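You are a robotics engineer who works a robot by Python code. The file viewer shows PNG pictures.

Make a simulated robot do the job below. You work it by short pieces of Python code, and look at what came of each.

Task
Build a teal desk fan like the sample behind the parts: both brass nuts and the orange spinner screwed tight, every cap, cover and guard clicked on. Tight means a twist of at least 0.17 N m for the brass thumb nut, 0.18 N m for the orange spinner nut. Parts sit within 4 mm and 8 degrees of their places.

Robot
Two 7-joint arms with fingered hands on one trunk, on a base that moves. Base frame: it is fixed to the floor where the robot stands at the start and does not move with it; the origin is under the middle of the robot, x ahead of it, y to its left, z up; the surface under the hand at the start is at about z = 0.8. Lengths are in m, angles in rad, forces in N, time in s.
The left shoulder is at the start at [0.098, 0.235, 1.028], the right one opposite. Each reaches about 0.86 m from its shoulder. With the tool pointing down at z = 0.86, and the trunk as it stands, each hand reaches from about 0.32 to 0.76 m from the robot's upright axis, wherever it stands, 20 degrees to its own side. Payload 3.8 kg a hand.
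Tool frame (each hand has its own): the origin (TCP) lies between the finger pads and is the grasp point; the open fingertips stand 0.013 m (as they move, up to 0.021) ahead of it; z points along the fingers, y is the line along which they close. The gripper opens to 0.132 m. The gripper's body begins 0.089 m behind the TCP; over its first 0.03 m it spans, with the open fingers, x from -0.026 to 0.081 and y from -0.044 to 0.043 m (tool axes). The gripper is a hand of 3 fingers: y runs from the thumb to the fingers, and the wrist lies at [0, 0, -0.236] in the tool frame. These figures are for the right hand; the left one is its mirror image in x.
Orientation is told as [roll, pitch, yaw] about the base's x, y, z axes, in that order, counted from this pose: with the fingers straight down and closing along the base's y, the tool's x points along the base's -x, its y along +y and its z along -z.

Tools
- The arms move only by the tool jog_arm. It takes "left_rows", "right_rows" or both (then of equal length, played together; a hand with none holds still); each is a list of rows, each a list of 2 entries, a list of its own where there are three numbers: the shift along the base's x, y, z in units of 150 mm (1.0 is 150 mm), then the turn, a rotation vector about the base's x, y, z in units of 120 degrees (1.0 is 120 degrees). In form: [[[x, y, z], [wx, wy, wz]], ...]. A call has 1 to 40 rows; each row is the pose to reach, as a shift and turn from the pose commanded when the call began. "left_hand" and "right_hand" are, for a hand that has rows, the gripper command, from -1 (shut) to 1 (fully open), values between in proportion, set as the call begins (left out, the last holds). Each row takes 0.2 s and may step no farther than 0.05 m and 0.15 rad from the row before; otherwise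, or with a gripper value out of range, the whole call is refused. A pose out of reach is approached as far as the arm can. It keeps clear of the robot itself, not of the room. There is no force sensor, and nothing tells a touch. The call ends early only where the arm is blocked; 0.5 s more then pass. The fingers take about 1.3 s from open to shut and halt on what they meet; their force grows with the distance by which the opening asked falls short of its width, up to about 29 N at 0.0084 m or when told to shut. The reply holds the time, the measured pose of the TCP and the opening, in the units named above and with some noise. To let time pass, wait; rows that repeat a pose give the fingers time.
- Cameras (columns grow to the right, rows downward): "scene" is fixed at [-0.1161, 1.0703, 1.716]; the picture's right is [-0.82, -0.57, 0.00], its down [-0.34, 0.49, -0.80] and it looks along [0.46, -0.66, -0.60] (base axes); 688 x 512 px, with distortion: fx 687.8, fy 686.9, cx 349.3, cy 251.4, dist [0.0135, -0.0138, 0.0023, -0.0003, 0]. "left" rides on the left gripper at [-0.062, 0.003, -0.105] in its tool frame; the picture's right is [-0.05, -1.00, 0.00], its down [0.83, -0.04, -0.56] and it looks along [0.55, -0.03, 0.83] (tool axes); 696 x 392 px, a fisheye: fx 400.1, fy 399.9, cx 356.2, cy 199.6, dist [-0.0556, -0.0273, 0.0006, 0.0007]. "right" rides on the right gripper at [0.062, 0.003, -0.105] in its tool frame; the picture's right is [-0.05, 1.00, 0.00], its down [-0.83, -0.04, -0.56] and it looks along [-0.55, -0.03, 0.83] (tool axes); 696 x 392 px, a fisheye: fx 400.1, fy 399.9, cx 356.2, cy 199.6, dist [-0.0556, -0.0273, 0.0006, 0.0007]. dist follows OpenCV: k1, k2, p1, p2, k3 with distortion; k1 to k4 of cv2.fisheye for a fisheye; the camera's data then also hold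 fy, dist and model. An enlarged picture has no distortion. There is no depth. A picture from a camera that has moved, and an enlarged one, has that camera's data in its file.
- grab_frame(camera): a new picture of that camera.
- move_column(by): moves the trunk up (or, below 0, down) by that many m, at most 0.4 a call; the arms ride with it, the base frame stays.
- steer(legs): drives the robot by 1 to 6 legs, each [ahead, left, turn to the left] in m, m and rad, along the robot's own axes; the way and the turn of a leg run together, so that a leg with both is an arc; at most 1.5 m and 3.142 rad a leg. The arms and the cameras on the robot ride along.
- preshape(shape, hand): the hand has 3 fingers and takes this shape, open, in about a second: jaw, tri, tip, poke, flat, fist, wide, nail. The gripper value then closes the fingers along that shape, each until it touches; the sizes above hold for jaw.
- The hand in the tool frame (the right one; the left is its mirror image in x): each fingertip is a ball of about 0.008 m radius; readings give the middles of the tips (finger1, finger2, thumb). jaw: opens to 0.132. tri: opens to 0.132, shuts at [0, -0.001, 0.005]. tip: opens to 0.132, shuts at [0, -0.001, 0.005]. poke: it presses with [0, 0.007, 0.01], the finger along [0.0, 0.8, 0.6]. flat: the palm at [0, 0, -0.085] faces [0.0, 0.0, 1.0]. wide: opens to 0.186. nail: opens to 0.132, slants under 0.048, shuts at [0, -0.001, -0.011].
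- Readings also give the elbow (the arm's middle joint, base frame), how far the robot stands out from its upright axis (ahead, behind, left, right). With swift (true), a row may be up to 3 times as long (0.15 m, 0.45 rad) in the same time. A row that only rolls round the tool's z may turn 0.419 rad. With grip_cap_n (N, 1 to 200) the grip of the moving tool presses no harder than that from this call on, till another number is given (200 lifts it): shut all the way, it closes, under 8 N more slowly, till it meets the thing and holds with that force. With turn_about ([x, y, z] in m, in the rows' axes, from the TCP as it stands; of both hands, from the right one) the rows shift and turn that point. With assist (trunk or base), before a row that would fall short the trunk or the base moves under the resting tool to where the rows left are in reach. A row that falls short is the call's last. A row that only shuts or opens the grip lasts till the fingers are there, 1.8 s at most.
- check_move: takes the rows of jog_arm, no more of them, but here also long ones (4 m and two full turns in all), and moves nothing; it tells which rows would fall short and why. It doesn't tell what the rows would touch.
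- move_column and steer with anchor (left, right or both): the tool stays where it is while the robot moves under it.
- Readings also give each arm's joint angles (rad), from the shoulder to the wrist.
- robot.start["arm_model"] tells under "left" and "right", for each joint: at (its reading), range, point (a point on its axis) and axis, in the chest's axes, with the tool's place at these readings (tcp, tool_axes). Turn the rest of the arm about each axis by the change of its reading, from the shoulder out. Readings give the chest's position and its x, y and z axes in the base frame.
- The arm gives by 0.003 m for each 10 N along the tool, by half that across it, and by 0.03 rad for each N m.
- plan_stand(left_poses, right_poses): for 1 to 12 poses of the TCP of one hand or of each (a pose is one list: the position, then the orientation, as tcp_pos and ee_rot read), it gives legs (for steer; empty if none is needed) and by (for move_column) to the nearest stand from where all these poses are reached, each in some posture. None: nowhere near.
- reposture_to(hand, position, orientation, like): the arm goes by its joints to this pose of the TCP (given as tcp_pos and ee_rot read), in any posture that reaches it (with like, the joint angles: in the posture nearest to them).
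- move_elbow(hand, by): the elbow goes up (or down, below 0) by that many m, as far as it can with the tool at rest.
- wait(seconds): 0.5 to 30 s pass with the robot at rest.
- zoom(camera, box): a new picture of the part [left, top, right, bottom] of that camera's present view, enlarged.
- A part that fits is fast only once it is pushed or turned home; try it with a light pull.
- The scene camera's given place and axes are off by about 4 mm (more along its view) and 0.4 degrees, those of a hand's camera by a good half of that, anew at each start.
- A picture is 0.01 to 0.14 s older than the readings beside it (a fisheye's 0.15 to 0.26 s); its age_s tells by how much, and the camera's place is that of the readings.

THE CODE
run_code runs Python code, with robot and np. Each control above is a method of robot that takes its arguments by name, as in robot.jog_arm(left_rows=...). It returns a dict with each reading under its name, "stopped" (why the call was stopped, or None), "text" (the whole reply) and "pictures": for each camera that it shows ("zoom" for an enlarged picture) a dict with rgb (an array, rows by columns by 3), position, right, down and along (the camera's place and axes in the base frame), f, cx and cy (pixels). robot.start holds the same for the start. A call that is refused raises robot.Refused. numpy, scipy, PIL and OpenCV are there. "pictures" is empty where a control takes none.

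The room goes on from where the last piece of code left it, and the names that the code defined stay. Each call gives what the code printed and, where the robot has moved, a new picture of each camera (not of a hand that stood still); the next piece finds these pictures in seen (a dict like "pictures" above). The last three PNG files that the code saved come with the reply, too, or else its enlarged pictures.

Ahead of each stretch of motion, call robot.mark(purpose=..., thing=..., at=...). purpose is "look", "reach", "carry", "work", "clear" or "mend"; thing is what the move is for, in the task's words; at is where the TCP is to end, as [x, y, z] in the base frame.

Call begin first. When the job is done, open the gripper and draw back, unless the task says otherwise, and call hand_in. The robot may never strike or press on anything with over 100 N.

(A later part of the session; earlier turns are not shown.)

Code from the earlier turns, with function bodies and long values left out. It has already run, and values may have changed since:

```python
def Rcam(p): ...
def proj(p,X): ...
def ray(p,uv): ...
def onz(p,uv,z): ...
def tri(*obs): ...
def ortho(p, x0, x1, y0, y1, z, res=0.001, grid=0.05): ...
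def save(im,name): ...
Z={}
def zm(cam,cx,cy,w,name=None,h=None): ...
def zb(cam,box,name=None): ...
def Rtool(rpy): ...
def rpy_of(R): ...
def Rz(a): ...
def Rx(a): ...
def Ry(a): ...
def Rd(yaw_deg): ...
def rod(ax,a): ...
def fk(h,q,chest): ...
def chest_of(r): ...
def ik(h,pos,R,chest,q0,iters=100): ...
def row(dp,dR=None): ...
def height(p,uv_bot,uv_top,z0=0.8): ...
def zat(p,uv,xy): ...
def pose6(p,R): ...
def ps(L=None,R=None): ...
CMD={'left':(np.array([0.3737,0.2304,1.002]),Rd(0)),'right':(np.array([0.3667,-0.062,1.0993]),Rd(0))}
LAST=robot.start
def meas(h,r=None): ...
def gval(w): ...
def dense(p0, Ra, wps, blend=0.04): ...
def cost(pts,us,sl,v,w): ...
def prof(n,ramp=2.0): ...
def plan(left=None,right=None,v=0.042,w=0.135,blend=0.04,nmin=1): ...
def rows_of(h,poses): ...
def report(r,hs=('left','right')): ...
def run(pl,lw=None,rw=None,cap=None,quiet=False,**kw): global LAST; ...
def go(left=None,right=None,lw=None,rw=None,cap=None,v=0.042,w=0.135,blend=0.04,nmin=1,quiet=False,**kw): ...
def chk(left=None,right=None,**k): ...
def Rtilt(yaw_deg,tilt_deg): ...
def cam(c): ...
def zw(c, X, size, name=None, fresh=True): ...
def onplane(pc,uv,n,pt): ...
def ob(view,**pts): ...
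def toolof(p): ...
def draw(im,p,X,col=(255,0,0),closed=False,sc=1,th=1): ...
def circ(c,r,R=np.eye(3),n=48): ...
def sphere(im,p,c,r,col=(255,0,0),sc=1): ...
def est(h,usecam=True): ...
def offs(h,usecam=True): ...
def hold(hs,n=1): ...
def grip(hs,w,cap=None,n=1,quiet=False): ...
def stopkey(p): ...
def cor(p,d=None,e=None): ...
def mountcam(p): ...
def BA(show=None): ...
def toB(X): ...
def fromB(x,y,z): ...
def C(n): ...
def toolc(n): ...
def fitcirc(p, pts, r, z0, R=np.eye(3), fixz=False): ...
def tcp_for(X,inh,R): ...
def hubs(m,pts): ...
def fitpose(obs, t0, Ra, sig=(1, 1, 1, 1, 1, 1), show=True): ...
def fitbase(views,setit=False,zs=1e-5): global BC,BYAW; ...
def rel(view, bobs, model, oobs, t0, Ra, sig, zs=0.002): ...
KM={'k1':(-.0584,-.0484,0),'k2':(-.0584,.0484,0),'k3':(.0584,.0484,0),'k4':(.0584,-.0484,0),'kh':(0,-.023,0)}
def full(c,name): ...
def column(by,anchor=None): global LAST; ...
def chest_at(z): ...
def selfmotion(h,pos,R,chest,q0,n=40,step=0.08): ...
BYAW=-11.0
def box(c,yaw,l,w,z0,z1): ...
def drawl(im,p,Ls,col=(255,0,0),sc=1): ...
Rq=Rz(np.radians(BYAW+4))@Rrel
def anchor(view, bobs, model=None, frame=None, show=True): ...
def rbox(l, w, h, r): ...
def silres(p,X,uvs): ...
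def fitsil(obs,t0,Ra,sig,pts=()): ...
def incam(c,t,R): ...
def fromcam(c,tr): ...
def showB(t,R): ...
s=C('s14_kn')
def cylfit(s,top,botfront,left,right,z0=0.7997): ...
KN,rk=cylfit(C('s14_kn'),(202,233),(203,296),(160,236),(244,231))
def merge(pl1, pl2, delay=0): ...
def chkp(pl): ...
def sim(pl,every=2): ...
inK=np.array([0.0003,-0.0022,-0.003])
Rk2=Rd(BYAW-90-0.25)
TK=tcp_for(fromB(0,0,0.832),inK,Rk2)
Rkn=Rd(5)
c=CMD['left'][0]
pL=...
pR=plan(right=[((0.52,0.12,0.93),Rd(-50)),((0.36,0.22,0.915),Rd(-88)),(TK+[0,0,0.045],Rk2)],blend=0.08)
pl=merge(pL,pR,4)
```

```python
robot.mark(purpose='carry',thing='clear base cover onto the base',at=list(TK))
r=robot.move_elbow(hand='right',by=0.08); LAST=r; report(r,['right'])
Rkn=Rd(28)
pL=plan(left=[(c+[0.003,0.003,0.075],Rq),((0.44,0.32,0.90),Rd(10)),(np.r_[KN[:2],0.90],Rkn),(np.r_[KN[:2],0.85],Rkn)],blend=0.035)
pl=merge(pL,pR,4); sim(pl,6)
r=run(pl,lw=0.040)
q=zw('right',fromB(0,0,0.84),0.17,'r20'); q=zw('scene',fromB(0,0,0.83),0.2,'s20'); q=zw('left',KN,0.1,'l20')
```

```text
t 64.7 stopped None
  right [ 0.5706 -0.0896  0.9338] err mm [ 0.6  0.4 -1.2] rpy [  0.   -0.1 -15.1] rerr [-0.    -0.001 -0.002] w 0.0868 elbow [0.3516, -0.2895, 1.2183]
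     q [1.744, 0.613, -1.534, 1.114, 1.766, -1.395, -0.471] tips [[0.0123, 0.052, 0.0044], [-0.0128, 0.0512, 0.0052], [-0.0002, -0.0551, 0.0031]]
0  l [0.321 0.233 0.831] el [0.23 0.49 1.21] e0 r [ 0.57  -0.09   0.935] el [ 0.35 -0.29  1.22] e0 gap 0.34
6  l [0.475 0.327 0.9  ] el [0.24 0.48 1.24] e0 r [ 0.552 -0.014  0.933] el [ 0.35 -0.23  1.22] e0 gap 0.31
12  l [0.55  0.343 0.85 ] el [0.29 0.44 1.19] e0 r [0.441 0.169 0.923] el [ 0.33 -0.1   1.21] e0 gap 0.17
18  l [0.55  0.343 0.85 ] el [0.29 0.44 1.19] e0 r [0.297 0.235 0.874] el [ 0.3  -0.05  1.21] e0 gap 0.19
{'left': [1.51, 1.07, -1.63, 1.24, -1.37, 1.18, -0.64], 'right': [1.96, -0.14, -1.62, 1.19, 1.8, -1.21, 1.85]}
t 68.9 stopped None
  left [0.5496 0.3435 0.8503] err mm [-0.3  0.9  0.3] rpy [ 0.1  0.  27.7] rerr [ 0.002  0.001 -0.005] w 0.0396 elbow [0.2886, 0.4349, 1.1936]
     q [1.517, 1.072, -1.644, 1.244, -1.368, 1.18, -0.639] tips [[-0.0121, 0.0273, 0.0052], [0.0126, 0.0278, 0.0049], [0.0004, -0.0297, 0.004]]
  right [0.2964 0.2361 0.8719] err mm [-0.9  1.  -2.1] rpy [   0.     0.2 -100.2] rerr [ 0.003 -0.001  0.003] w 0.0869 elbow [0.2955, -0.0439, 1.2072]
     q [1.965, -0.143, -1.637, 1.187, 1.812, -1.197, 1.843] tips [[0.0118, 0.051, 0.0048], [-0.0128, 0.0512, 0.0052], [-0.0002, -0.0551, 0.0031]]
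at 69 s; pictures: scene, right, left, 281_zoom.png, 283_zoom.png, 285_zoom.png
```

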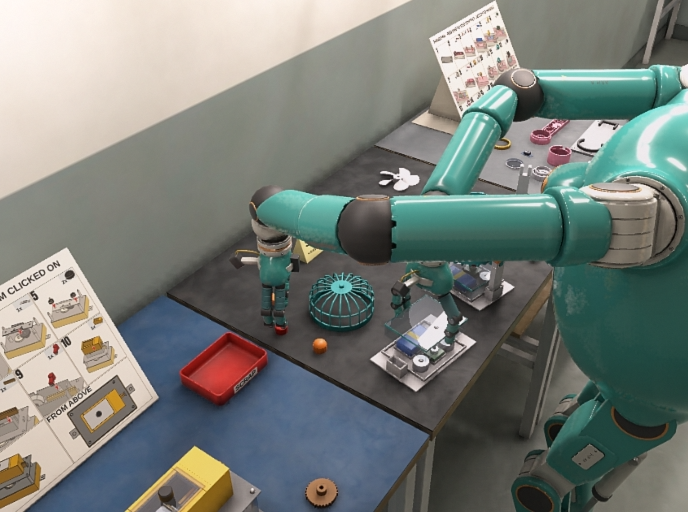

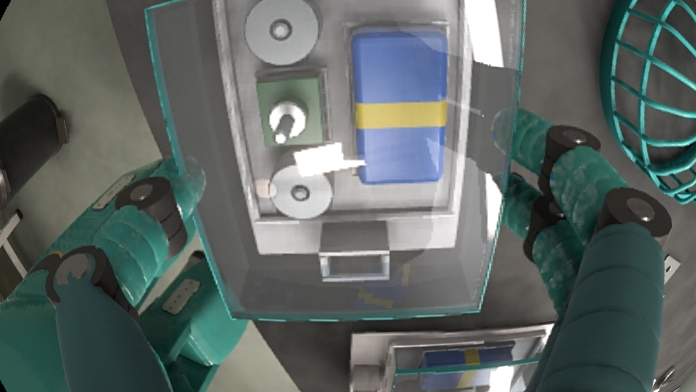

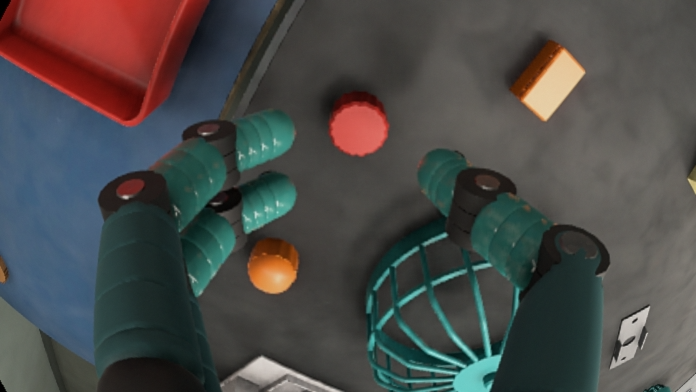

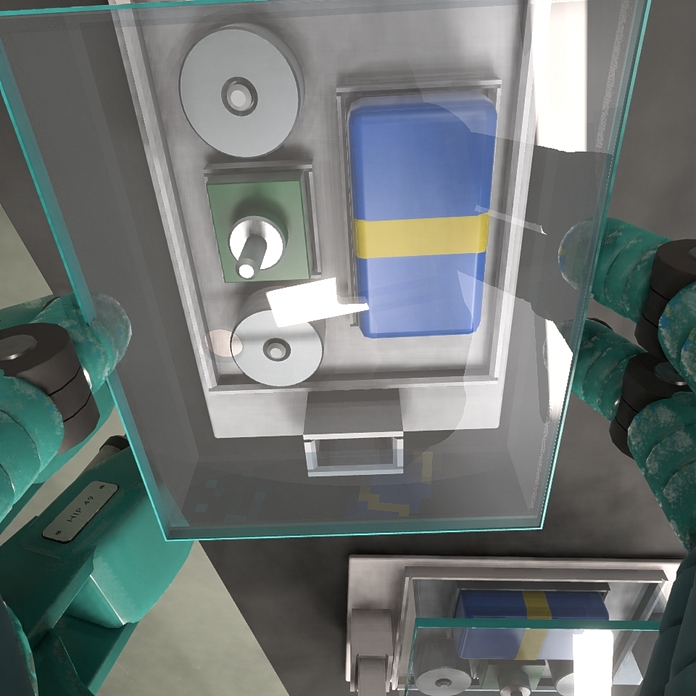

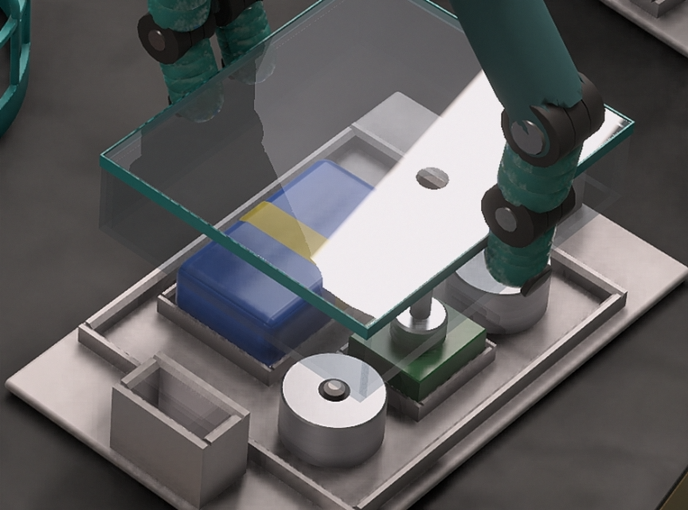

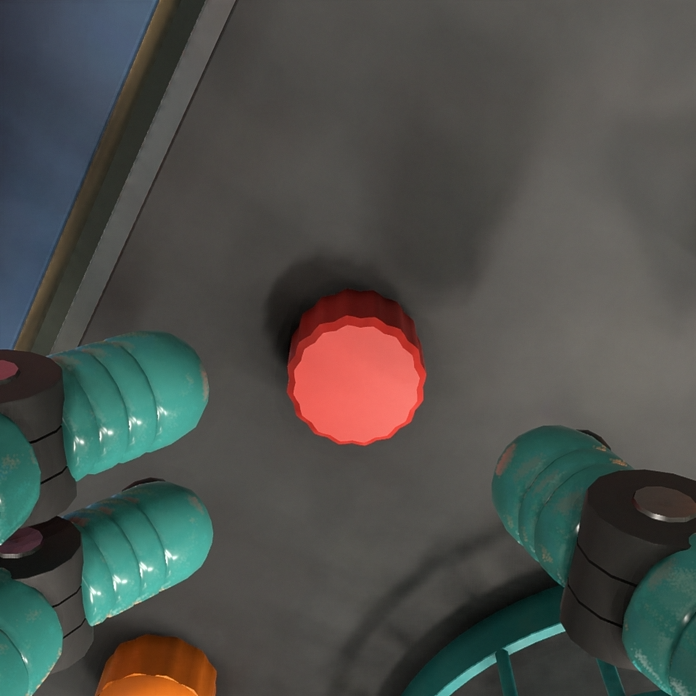

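```python
cr=anchor('r20',dict(pegL=(238,97),pegR=(277,349),sh=(246,270),bt3=(336,92),bt1=(502,85),rim4=(208,391),rim2=(501,389),sRb=(309,475),sRa=(403,473),sRc=(304,435),sRd=(403,432)))
cs=anchor('s20',dict(pegL=(335,386),rim1=(78,327),rim4=(627,294),rim2=(354,122),sLa=(111,384),sLb=(203,448),sLc=(250,413),sLd=(157,353),pk3=(420,404),pk4=(495,346),bt1=(157,296)))
o1=[(cr,KM['k4'],(166,540)),(cr,KM['k3'],(543,528)),(cr,KM['kh'],(224,344))]; o2=[(cs,KM['k2'],(100,156)),(cs,KM['k1'],(368,330)),(cs,KM['k4'],(634,122)),(cs,KM['kh'],(432,178))]
t0=fromB(0,0,0.875); Rc0=Rz(np.radians(BYAW-90))
for o,sg in[(o1,(1,1,.0005,.005,.005,1)),(o2,(1,1,.0005,.005,.005,1)),(o1+o2,(1,1,1,1,1,1))]:
    t,R=fitpose([(c_,m_,uv) for c_,m_,uv in o],t0,Rc0,sg); showB(t,R@Rz(np.pi/2))
heldK=incam(cr,t,R)
print('knob',onz(C('l20'),(357,381),KN[2]),tri((C('l20'),(357,381)),(C('s14_kn'),(202,233))),toolc('l20')[0])
```

```text
r20 anchor [ 1.2  0.1  0.7  0.4  5.9 10. ] res [2, 2, -1, 3, 4, 0, 0, -3, 0, -3, 2, 3, -4, -4, -1, 2, -1, 1, -2, 0, 0, 0]
s20 anchor [ 0.5 -0.9 -0.8  0.2 -0.1  3.6] res [-2, 0, 1, -1, -2, -3, 0, 1, 1, 1, -1, 0, 0, -2, 2, -3, -1, 4, 1, 1, 0, 2]
 fit [0.2957 0.2357 0.8757] rpy [ -0.1  -0.3 -99.7] res [1, -1, 0, 0, 0, 0]
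in base mm [  0.5  -0.  875.7] rpy [-0.3  0.1  0.4]
 fit [0.2958 0.2344 0.8751] rpy [   0.     0.1 -100. ] res [1, 0, 0, 0, 0, 0, 0, 0]
in base mm [  0.8  -1.3 875.1] rpy [ 0.1 -0.   0.1]
 fit [0.2955 0.2355 0.8761] rpy [  0.1   0.2 -99.7] res [1, -1, -1, 1, -1, 2, 0, 1, 0, 0, -1, -1, -1, 0]
in base mm [  0.3  -0.2 876.1] rpy [ 0.2 -0.1  0.4]
knob [0.5502 0.3413 0.8134] (array([0.5502, 0.3416, 0.8129]), array([0.0005, 0.0005])) [0.5495 0.3419 0.8498]
at 69 s; pictures: none, as the robot has not moved
```

```python
KN=np.array([0.5502,0.3414,0.8131]); gN=np.r_[KN[:2],0.8095]-Rkn@[0,0.0015,0.005]
Rk2=Rz(np.radians(-0.3))@Rk2
p0=est('right')[0]
r=go(right=[(CMD['right'][0]+[-0.0007,0.0002,-0.0325],Rk2)],left=[(gN+[0,-0.0005,-0.001],Rkn)],v=0.01)
print(est('right')[0]-p0,est('left')[0]-gN)
q=zw('right',fromB(0,0,0.83),0.15,'r21'); q=zw('scene',fromB(0,0,0.83),0.2,'s21')
```

```text
t 70.6 stopped None
  left [0.5493 0.3405 0.8155] err mm [-1.6  0.9  2. ] rpy [ 0.1  0.  27.7] rerr [ 0.002  0.001 -0.005] w 0.0396 elbow [0.2931, 0.4274, 1.1755]
     q [1.459, 1.021, -1.649, 1.197, -1.388, 1.126, -0.644] tips [[-0.0121, 0.0273, 0.0052], [0.0126, 0.0278, 0.0049], [0.0004, -0.0297, 0.004]]
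  right [0.2977 0.2352 0.8423] err mm [ 1.1 -0.1  0.8] rpy [   0.1    0.1 -100.6] rerr [ 0.001 -0.002  0.002] w 0.0868 elbow [0.2884, -0.0418, 1.1865]
     q [1.909, -0.178, -1.679, 1.15, 1.775, -1.168, 1.845] tips [[0.0118, 0.051, 0.0048], [-0.0128, 0.0512, 0.0052], [-0.0002, -0.0551, 0.0031]]
[ 0.0005 -0.001  -0.0305] [-0.0021  0.0002  0.    ]
at 71 s; pictures: scene, right, left, 292_zoom.png, 294_zoom.png
```

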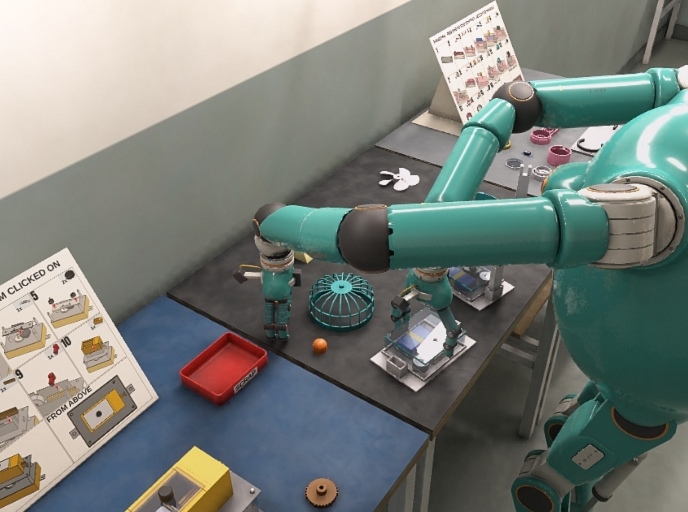

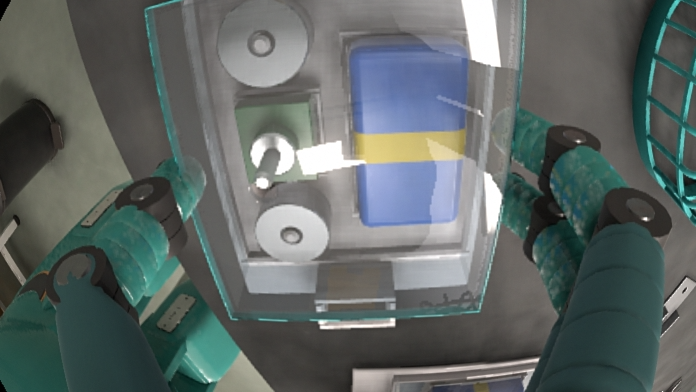

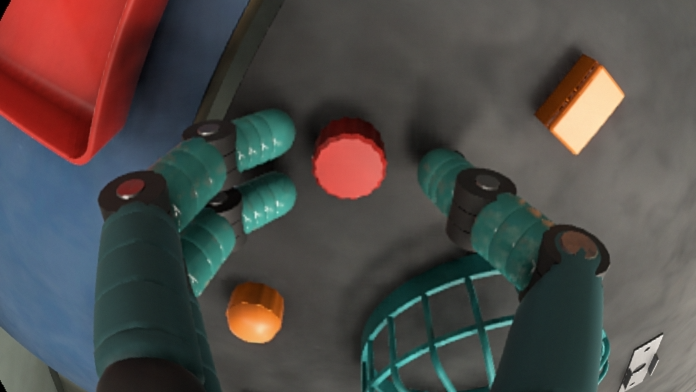

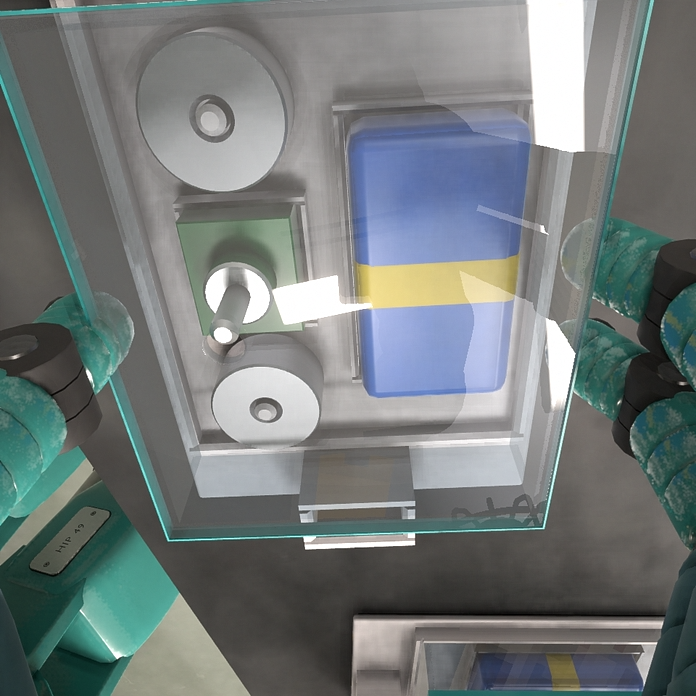

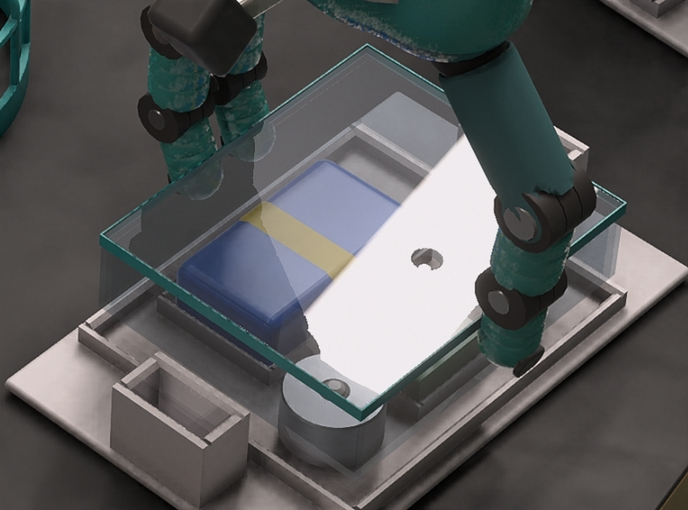

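```python
cr=anchor('r21',dict(pegL=(210,120),pegR=(264,412),sh=(225,332),bt3=(331,112),sRb=(305,549),sRa=(415,546),sRc=(300,508),sRd=(414,505),rim4=(192,451),rim2=(524,450)))
print(Z['s21']['cx']-Z['s20']['cx'],Z['s21']['cy']-Z['s20']['cy'])
t,R=fromcam(cr,heldK); showB(t,R@Rz(np.pi/2))
o1=[(cr,KM['k4'],(167,542)),(cr,KM['k3'],(545,529)),(cr,KM['kh'],(224,344))]; o2=[(cs,KM['k2'],(100,234)),(cs,KM['k1'],(362,413)),(cs,KM['k4'],(627,203)),(cs,KM['k3'],(366,44)),(cs,KM['kh'],(427,258))]
t,R=fitpose(o1+o2,fromB(0,0,0.845),Rc0); showB(t,R@Rz(np.pi/2))
q=zw('left',KN,0.07,'l21')
```

```text
r21 anchor [ 1.1 -0.1 -0.5  2.6  7.9  7.3] res [2, 3, 1, 2, 1, 1, 0, -4, -1, 2, -1, 2, -3, -1, 0, -2, -1, 4, -1, -7]
0.0 0.0
in base mm [  0.3  -1.1 843.8] rpy [ 0.1 -0.1 -0.1]
 fit [0.295  0.2348 0.8447] rpy [   0.2    0.2 -100.2] res [0, -2, -1, 2, -1, 4, -1, 2, -1, -1, -2, 0, -1, 1, -1, 2]
in base mm [ -0.   -1.1 844.7] rpy [ 0.2 -0.2 -0.1]
at 71 s; pictures: 297_zoom.png
```

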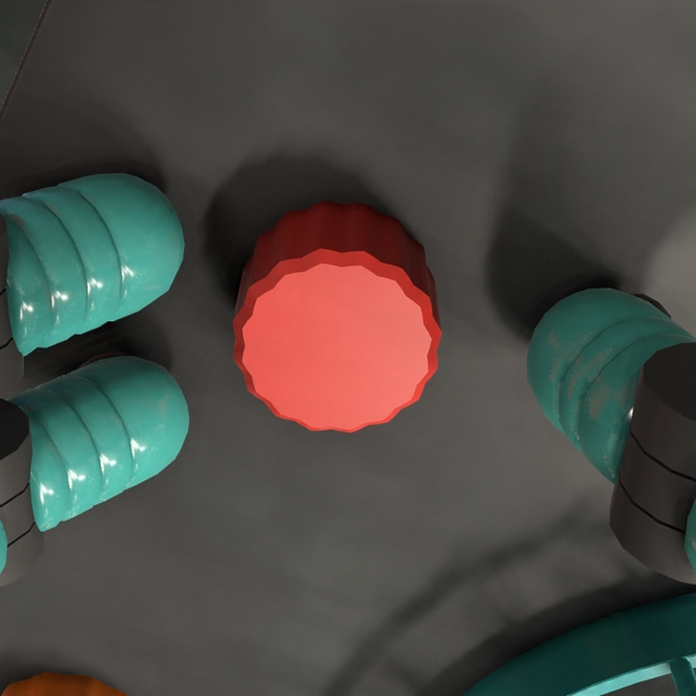

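```python
p0=est('right')[0]; c=CMD['right'][0]+[0.0001,0.0009,0]; cl_=CMD['left'][0]+[0.0013,0.0006,0]
r=run({'right':[(c+[0,0,-dz],Rk2) for dz in(0.0005,0.0025,0.005,0.008,0.0105,0.012)],'left':[(cl_,Rkn)]*6})
print(est('right')[0]-p0)
robot.mark(purpose='reach',thing='red knob',at=list(gN))
r=grip(['left'],0,cap=12)
q=zw('right',fromB(0,0,0.83),0.15,'r22'); q=zw('scene',fromB(0,0,0.83),0.2,'s22')
```

```text
t 72.1 stopped None
  right [0.2973 0.2363 0.8302] err mm [0.6 0.1 0.7] rpy [   0.1    0.1 -100.4] rerr [ 0.002 -0.002  0.004] w 0.0867 elbow [0.2895, -0.0388, 1.1788]
     q [1.885, -0.195, -1.693, 1.124, 1.763, -1.157, 1.834] tips [[0.0118, 0.051, 0.0048], [-0.0128, 0.0512, 0.0052], [0.0005, -0.0557, 0.0033]]
  left [0.5513 0.3417 0.8158] err mm [-0.9  1.5  2.3] rpy [ 0.1  0.  27.7] rerr [ 0.002  0.001 -0.005] w 0.0396 elbow [0.2931, 0.4274, 1.1755]
     q [1.461, 1.019, -1.648, 1.187, -1.384, 1.129, -0.651] tips [[-0.0121, 0.0273, 0.0052], [0.0126, 0.0278, 0.0049], [0.0004, -0.0297, 0.004]]
[ 0.0003  0.0012 -0.0115]
t 73.6 stopped None
  left [0.5513 0.3417 0.8157] err mm [-0.9  1.5  2.2] rpy [ 0.1  0.  27.7] rerr [ 0.002  0.001 -0.005] w 0.0163 elbow [0.2931, 0.4274, 1.1755]
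     q [1.461, 1.019, -1.648, 1.189, -1.384, 1.129, -0.651] tips [[-0.0119, 0.0156, 0.0048], [0.0116, 0.0161, 0.0056], [0.0008, -0.0161, 0.0041]]
at 74 s; pictures: scene, right, left, 303_zoom.png, 305_zoom.png
```

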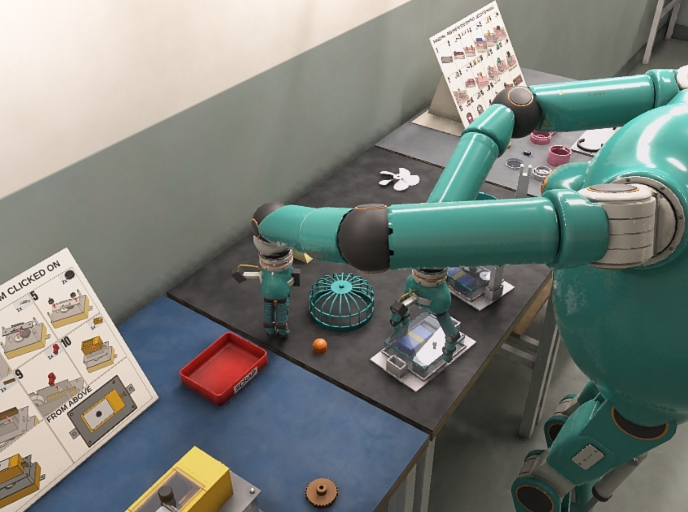

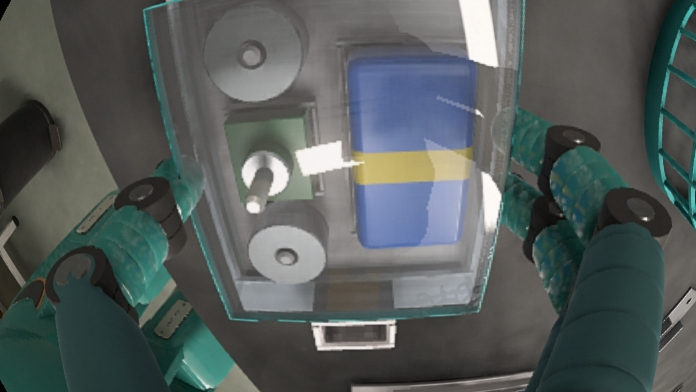

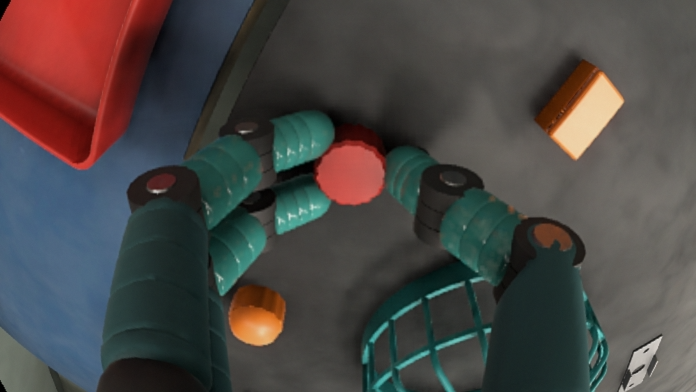

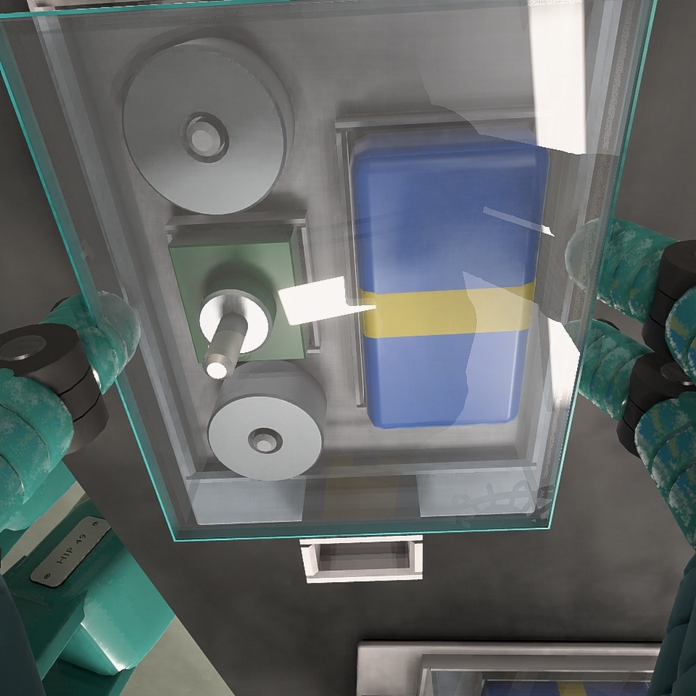

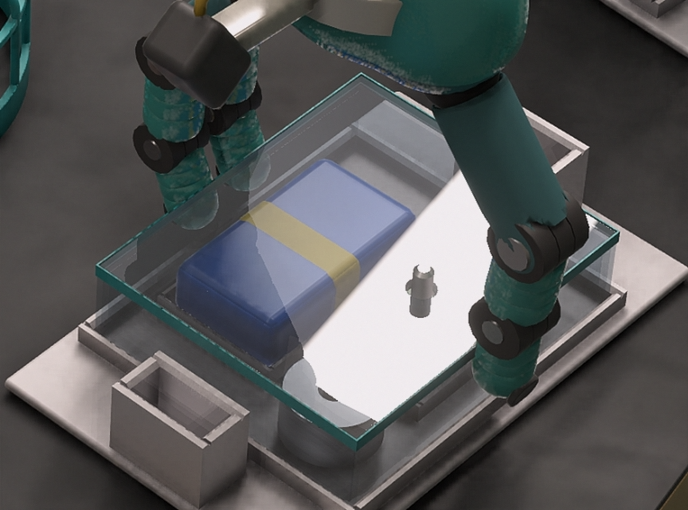

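```python
def coverfit(o):
    t,R=fitpose([(cs,KM[k],uv) for k,uv in o.items()],fromB(0,0,0.832),Rc0,(.0003,.0003,1,1,1,1)); showB(t,R@Rz(np.pi/2))
coverfit(dict(k2=(95,264),k1=(357,442),k4=(620,234),k3=(361,73)))
robot.mark(purpose='work',thing='clear base cover: press home',at=list(CMD['right'][0]-[0,0,0.002]))
c0=CMD['right'][0].copy()
r=run({'right':[(c0+[0,0,-dz],Rk2) for dz in(0.002,0.004,0.006,0.007,0.007)]},rw=0,cap=29)
print(r['chest position'])
q=zw('scene',fromB(0,0,0.83),0.2,'s23')
```

```text
fit [0.2951 0.2358 0.8341] rpy [   0.5    0.4 -100.2] res [1, 0, 0, 0, -1, 0, 0, 0]
in base mm [ -0.1  -0.  834.1] rpy [ 0.4 -0.5 -0.1]
t 74.8 stopped None
  right [0.2979 0.2374 0.8276] err mm [1.2 1.2 5.1] rpy [   0.1    0.1 -100.4] rerr [ 0.002 -0.002  0.004] w 0.0848 elbow [0.2872, -0.0404, 1.1782]
     q [1.88, -0.201, -1.695, 1.117, 1.759, -1.157, 1.833] tips [[0.0118, 0.051, 0.0048], [-0.0128, 0.0512, 0.0052], [-0.0004, -0.0551, 0.0037]]
[-0.0119, -0.0006, 1.1784]
at 75 s; pictures: scene, 309_zoom.png
```

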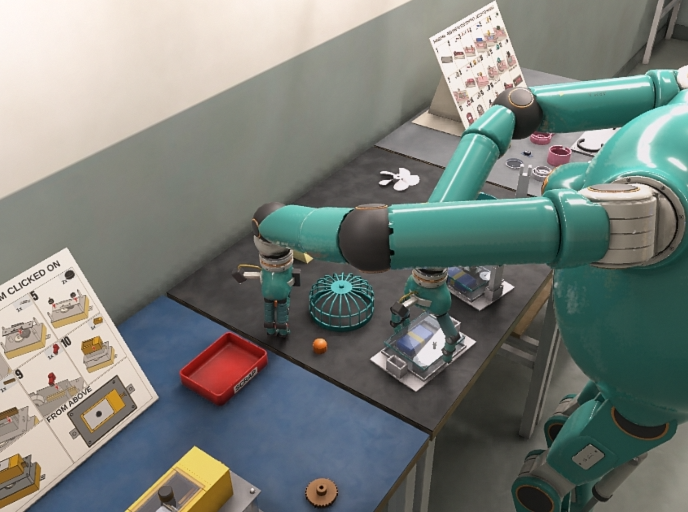

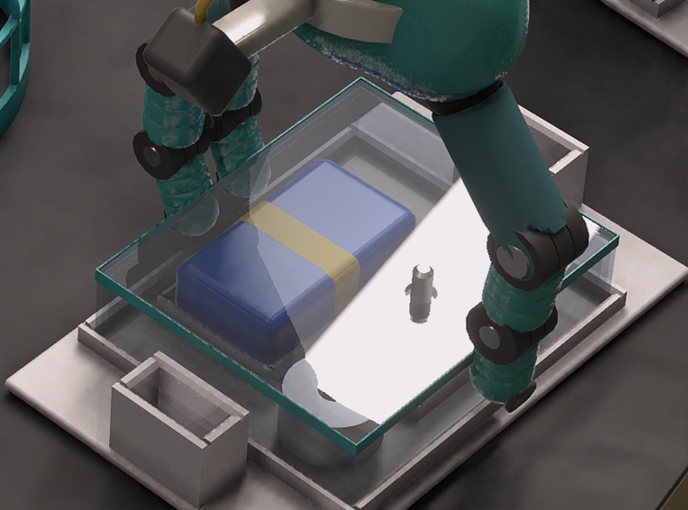

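```python
coverfit(dict(k2=(95,269),k1=(356,447),k4=(619,236),k3=(360,77)))
s=C('s19_samp'); X=onz(s,(397,492),0.8103); print('sample',X,zat(s,(402,420),X+[0.0025,-0.002,0]))
X=onz(cs,(78,327),0.8103); print('mine',zat(cs,(95,269),fromB(0.0484,0.0584,0)))
robot.mark(purpose='work',thing='clear base cover: light pull to check',at=list(c0+[0,0,0.003]))
r=run({'right':[(c0+[0,0,dz],Rk2) for dz in(-0.003,0.001,0.003)]})
q=zw('scene',fromB(0,0,0.83),0.2,'s24')
```

```text
fit [0.2952 0.2358 0.8325] rpy [   0.3    0.  -100.2] res [0, 0, 0, 0, -1, 0, 0, 0]
in base mm [ -0.    0.  832.5] rpy [ 0.  -0.3 -0.1]
sample [0.2833 0.0642 0.8103] [0.2856 0.062  0.8338]
mine [0.3532 0.2849 0.8329]
t 75.9 stopped None
  right [0.297  0.2354 0.8318] err mm [ 0.3 -0.8 -0.7] rpy [   0.3   -0.1 -100.6] rerr [-0.002 -0.006  0.002] w 0.0844 elbow [0.2923, -0.0392, 1.1815]
     q [1.888, -0.19, -1.689, 1.136, 1.758, -1.162, 1.843] tips [[0.0118, 0.051, 0.0048], [-0.0128, 0.0512, 0.0052], [-0.0004, -0.0551, 0.0037]]
at 76 s; pictures: scene, right, 313_zoom.png
```

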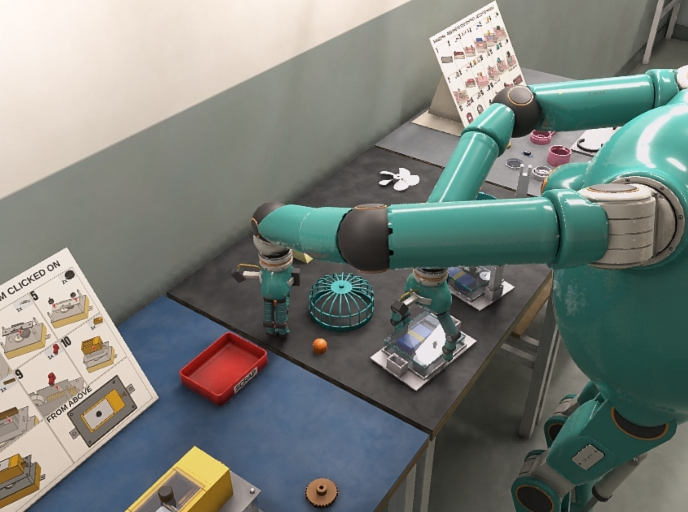

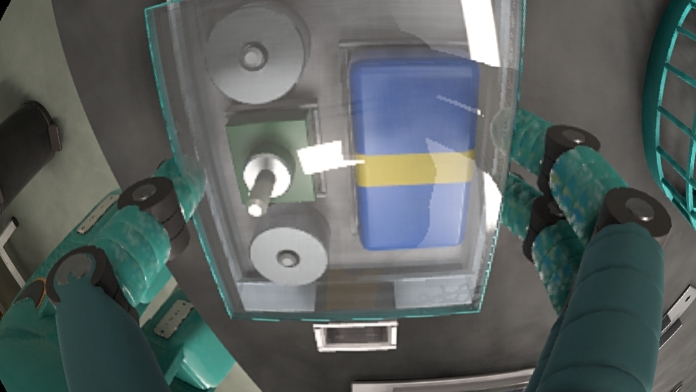

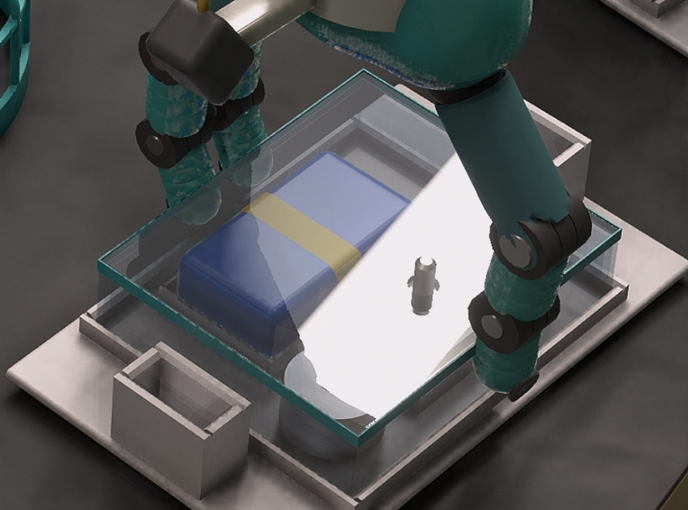

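```python
r=run({'right':[(c0+[0,0,dz],Rk2) for dz in(0.0005,-0.0015)]},quiet=True)
robot.mark(purpose='clear',thing='clear base cover',at=list(c0+[0,0,0.06]))
r=grip(['right'],0.112)
u=C('r_up1'); s=C('s_up')
print('U1 base',[onz(u,uv,0.7997) for uv in[(526,311),(586,388)]],[onz(s,uv,0.7997) for uv in[(560,462),(626,469)]])
for n,a,b in[('slotA',(319,353),(657,295)),('slotB',(405,448),(588,289)),('topA',(228,387),(655,229)),('topB',(302,462),(606,224))]: print(n,tri((u,a),(s,b)))
print('U2 base',[onz(s,uv,0.7997) for uv in[(186,323),(243,337),(253,327)]],[onz(C('r19'),uv,0.7997) for uv in[(252,474),(273,491)]])
zw('scene',[0.33,0.0,0.83],0.2,'s25_samp'); zw('scene',[0.44,-0.36,0.85],0.3,'s25_up'); zw('scene',fromB(0,0,0.83),0.2,'s25')
```

```text
t 77.9 stopped None
  right [0.2958 0.2369 0.829 ] err mm [-0.9  0.7  1. ] rpy [   0.2   -0.1 -100.6] rerr [-0.002 -0.004  0.002] w 0.1126 elbow [0.2906, -0.0408, 1.1754]
     q [1.88, -0.199, -1.691, 1.122, 1.756, -1.161, 1.838] tips [[0.0123, 0.0645, 0.0066], [-0.0117, 0.0639, 0.0047], [-0.0003, -0.0653, 0.0038]]
U1 base [array([ 0.3448, -0.353 ,  0.7997]), array([ 0.3684, -0.3448,  0.7997])] [array([ 0.3688, -0.3452,  0.7997]), array([ 0.3452, -0.3552,  0.7997])]
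slotA (array([ 0.3441, -0.3518,  0.8808]), array([0., 0.]))
slotB (array([ 0.3689, -0.3448,  0.8787]), array([0.0001, 0.0001]))
topA (array([ 0.3479, -0.351 ,  0.9092]), array([0.0012, 0.0012]))
topB (array([ 0.3658, -0.3458,  0.9078]), array([0.0007, 0.0007]))
U2 base [array([ 0.5412, -0.3571,  0.7997]), array([ 0.5164, -0.3604,  0.7997]), array([ 0.5167, -0.37  ,  0.7997])] [array([ 0.5143, -0.3602,  0.7997]), array([ 0.5349, -0.3562,  0.7997])]
at 78 s; pictures: scene, right, 318_zoom.png, 320_zoom.png, 322_zoom.png
```

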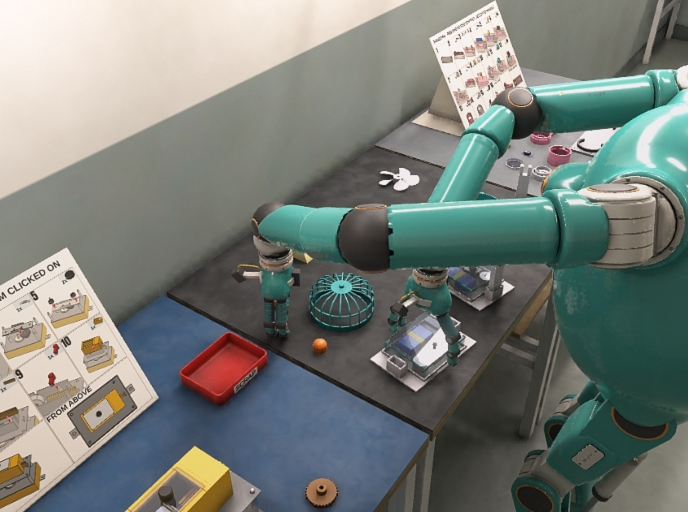

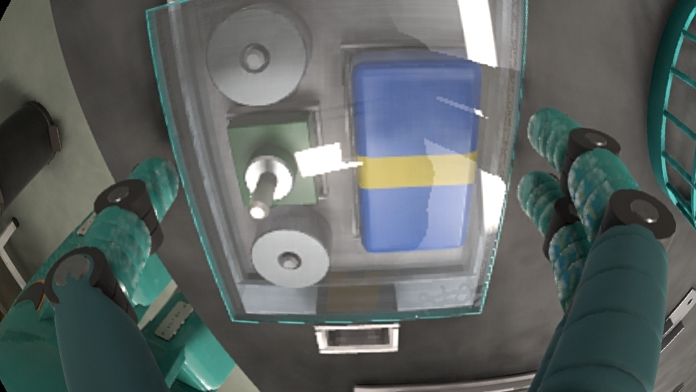

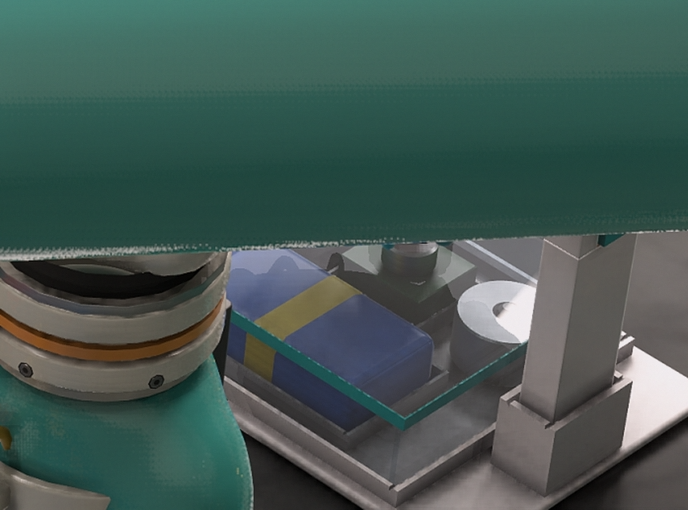

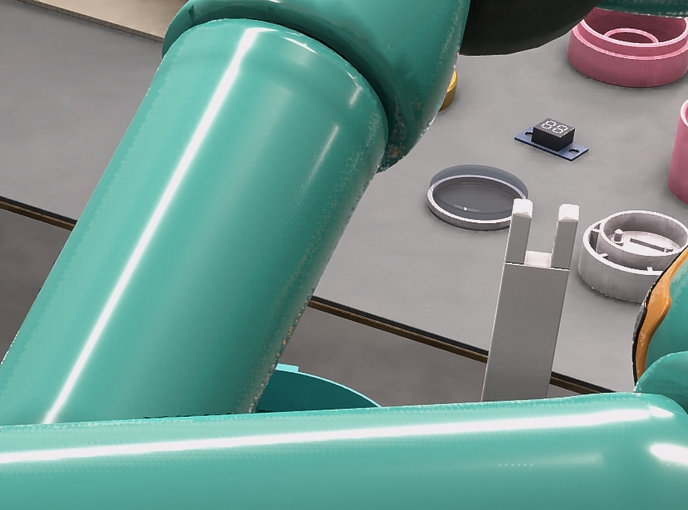

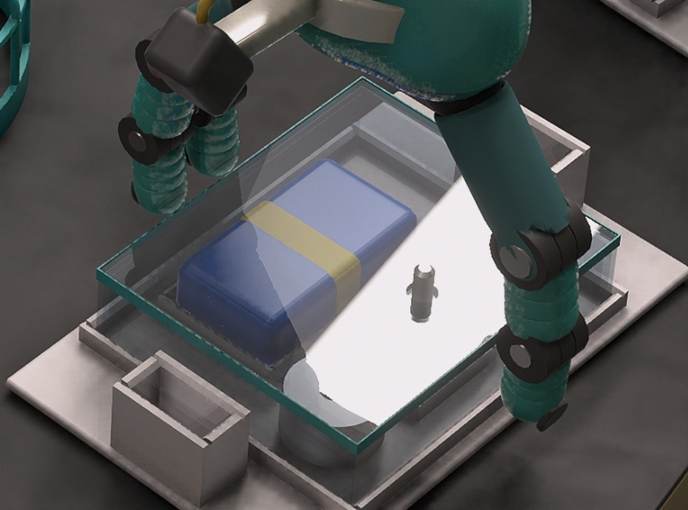

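```python
U1=np.array([0.3586,-0.3547,0.7997]); u1yaw=18.5; U2=np.array([0.5295,-0.364,0.7997]); u2yaw=8
Ru=Rd(u1yaw); gU=np.r_[U1[:2],0.868]-Ru@[0,-0.0005,0.005]
q=zw('left',CMD['left'][0],0.06,'l26'); m=cor(mountcam(q),e=np.zeros(6))
Rkn2=Rd(-10); inN=np.array([0,0.0012,0.0025]); TN=tcp_for(fromB(-0.023,0,0.8465),inN,Rkn2); print(TN)
cR=CMD['right'][0]; cL=CMD['left'][0]
pR=plan(right=[(cR+[0,0,0.10],Rk2),((0.42,0.08,1.02),Rd(-55)),((0.42,-0.17,1.02),Rd(-10)),(gU+[0,0,0.12],Ru),(gU+[0,0,0.06],Ru)],blend=0.07)
pL=plan(left=[(cL+[0,0,0.085],Rkn),(TN+[0.03,0.012,0.065],Rd(-6)),(TN+[0,0,0.016],Rkn2)],blend=0.04)
pl=merge(pR,pL,6); sim(pl); chkp(pl)
print(ik('left',TN-[0,0,0.006],Rkn2,chest_of(LAST),[1.43,1.3,-1.71,2.3,-1.9,1.07,-0.3]))
```

```text
[0.2724 0.2387 0.849 ]
0  l [0.552 0.34  0.813] el [0.29 0.43 1.17] e0 r [0.297 0.236 0.838] el [ 0.29 -0.04  1.18] e0 gap 0.19
2  l [0.552 0.34  0.813] el [0.29 0.43 1.17] e0 r [0.303 0.228 0.907] el [ 0.3  -0.06  1.23] e0 gap 0.16
4  l [0.552 0.34  0.813] el [0.29 0.43 1.17] e0 r [0.327 0.198 0.949] el [ 0.32 -0.09  1.25] e0 gap 0.15
6  l [0.552 0.34  0.823] el [0.29 0.43 1.18] e0 r [0.366 0.149 0.979] el [ 0.33 -0.14  1.27] e0 gap 0.19
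8  l [0.542 0.336 0.89 ] el [0.28 0.44 1.22] e0 r [0.402 0.095 1.007] el [ 0.34 -0.2   1.28] e0 gap 0.24
10  l [0.473 0.312 0.903] el [0.24 0.48 1.24] e0 r [0.419 0.026 1.02 ] el [ 0.34 -0.26  1.28] e0 gap 0.26
12  l [0.399 0.285 0.908] el [0.22 0.5  1.25] e0 r [ 0.42  -0.055  1.02 ] el [ 0.33 -0.34  1.28] e0 gap 0.31
14  l [0.325 0.259 0.911] el [0.2  0.51 1.26] e0 r [ 0.419 -0.135  1.019] el [ 0.29 -0.41  1.28] e0 gap 0.38
16  l [0.277 0.241 0.873] el [0.21 0.5  1.24] e0 r [ 0.405 -0.212  1.014] el [ 0.25 -0.46  1.27] e0 gap 0.45
18  l [0.272 0.239 0.865] el [0.21 0.5  1.23] e0 r [ 0.381 -0.288  1.003] el [ 0.18 -0.51  1.27] e0 gap 0.47
20  l [0.272 0.239 0.865] el [0.21 0.5  1.23] e0 r [ 0.361 -0.346  0.972] el [ 0.14 -0.53  1.27] e0 gap 0.47
22  l [0.272 0.239 0.865] el [0.21 0.5  1.23] e0 r [ 0.358 -0.354  0.933] el [ 0.14 -0.54  1.26] e0 gap 0.47
{'right': [1.46, 1.66, -1.46, 2.15, 1.65, -1.26, -1.1], 'left': [1.53, 1.39, -1.74, 2.48, -1.86, 1.14, -0.29]}
23 rows: every row is in reach
left fingertips at the last pose, as now bent (base frame): [[0.286, 0.252, 0.862], [0.263, 0.257, 0.862], [0.269, 0.224, 0.863]]
right fingertips at the last pose, as now bent (base frame): [[0.327, -0.297, 0.927], [0.35, -0.289, 0.928], [0.379, -0.415, 0.929]]
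(array([ 1.4519,  1.3575, -1.7262,  2.4548, -1.9307,  1.1364, -0.2721]), np.float64(4.725886102792836e-06))
at 78 s; pictures: scene, 325_zoom.png
```

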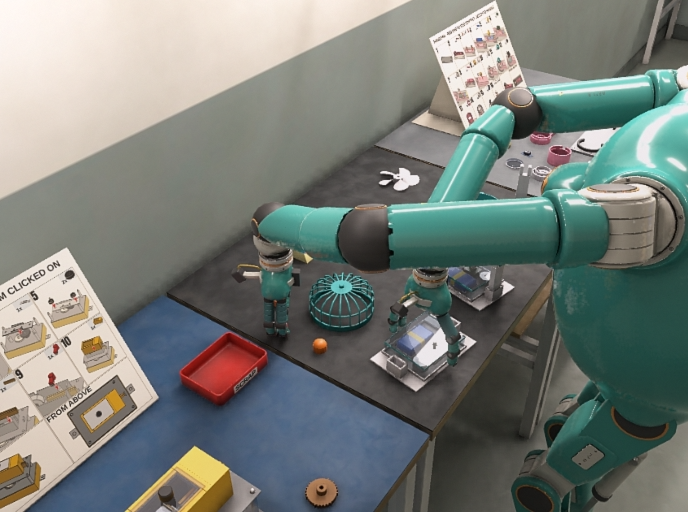

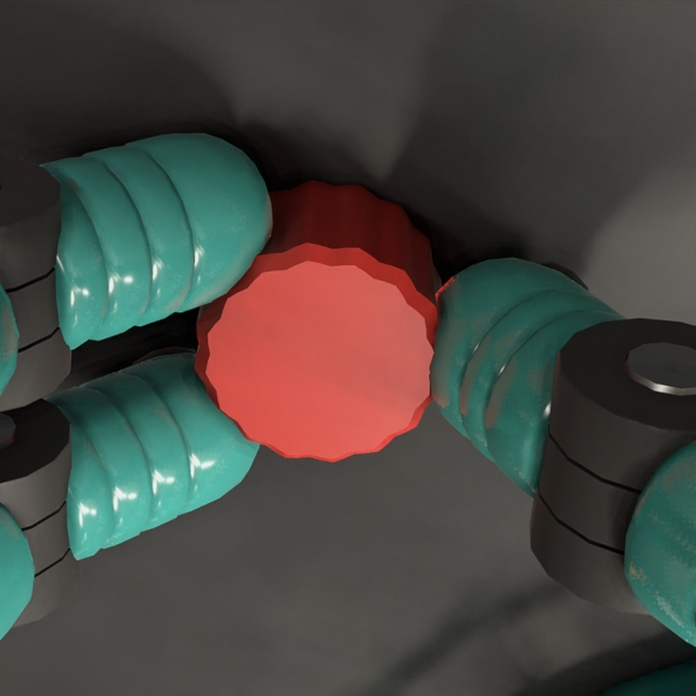

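```python
robot.mark(purpose='carry',thing='red knob to the switch shaft (right hand on to the first upright)',at=list(TN))
r=run(pl)
q=zw('left',fromB(-0.02,0,0.84),0.15,'l27'); q=zw('scene',fromB(-0.023,0,0.845),0.11,'s27'); q=zw('right',U1+[0,0,0.07],0.12,'r27')
```

```text
t 82.9 stopped None
  right [ 0.3569 -0.353   0.9325] err mm [-1.5  1.2 -0.5] rpy [ 0.2  0.  18.4] rerr [ 0.003  0.001 -0.001] w 0.1129 elbow [0.138, -0.5331, 1.2572]
     q [1.438, 1.66, -1.447, 2.15, 1.649, -1.262, -1.096] tips [[0.0123, 0.0645, 0.0066], [-0.0117, 0.0639, 0.0047], [-0.0003, -0.0653, 0.0038]]
  left [0.2718 0.2407 0.8673] err mm [-0.6  2.   2.3] rpy [-0.1 -0.1 -9.7] rerr [-0.001 -0.001  0.005] w 0.0158 elbow [0.2116, 0.5058, 1.2312]
     q [1.506, 1.405, -1.71, 2.485, -1.854, 1.152, -0.302] tips [[-0.0119, 0.0156, 0.0048], [0.0116, 0.0161, 0.0056], [0.0008, -0.0161, 0.0041]]
at 83 s; pictures: scene, right, left, 330_zoom.png, 332_zoom.png, 334_zoom.png
```

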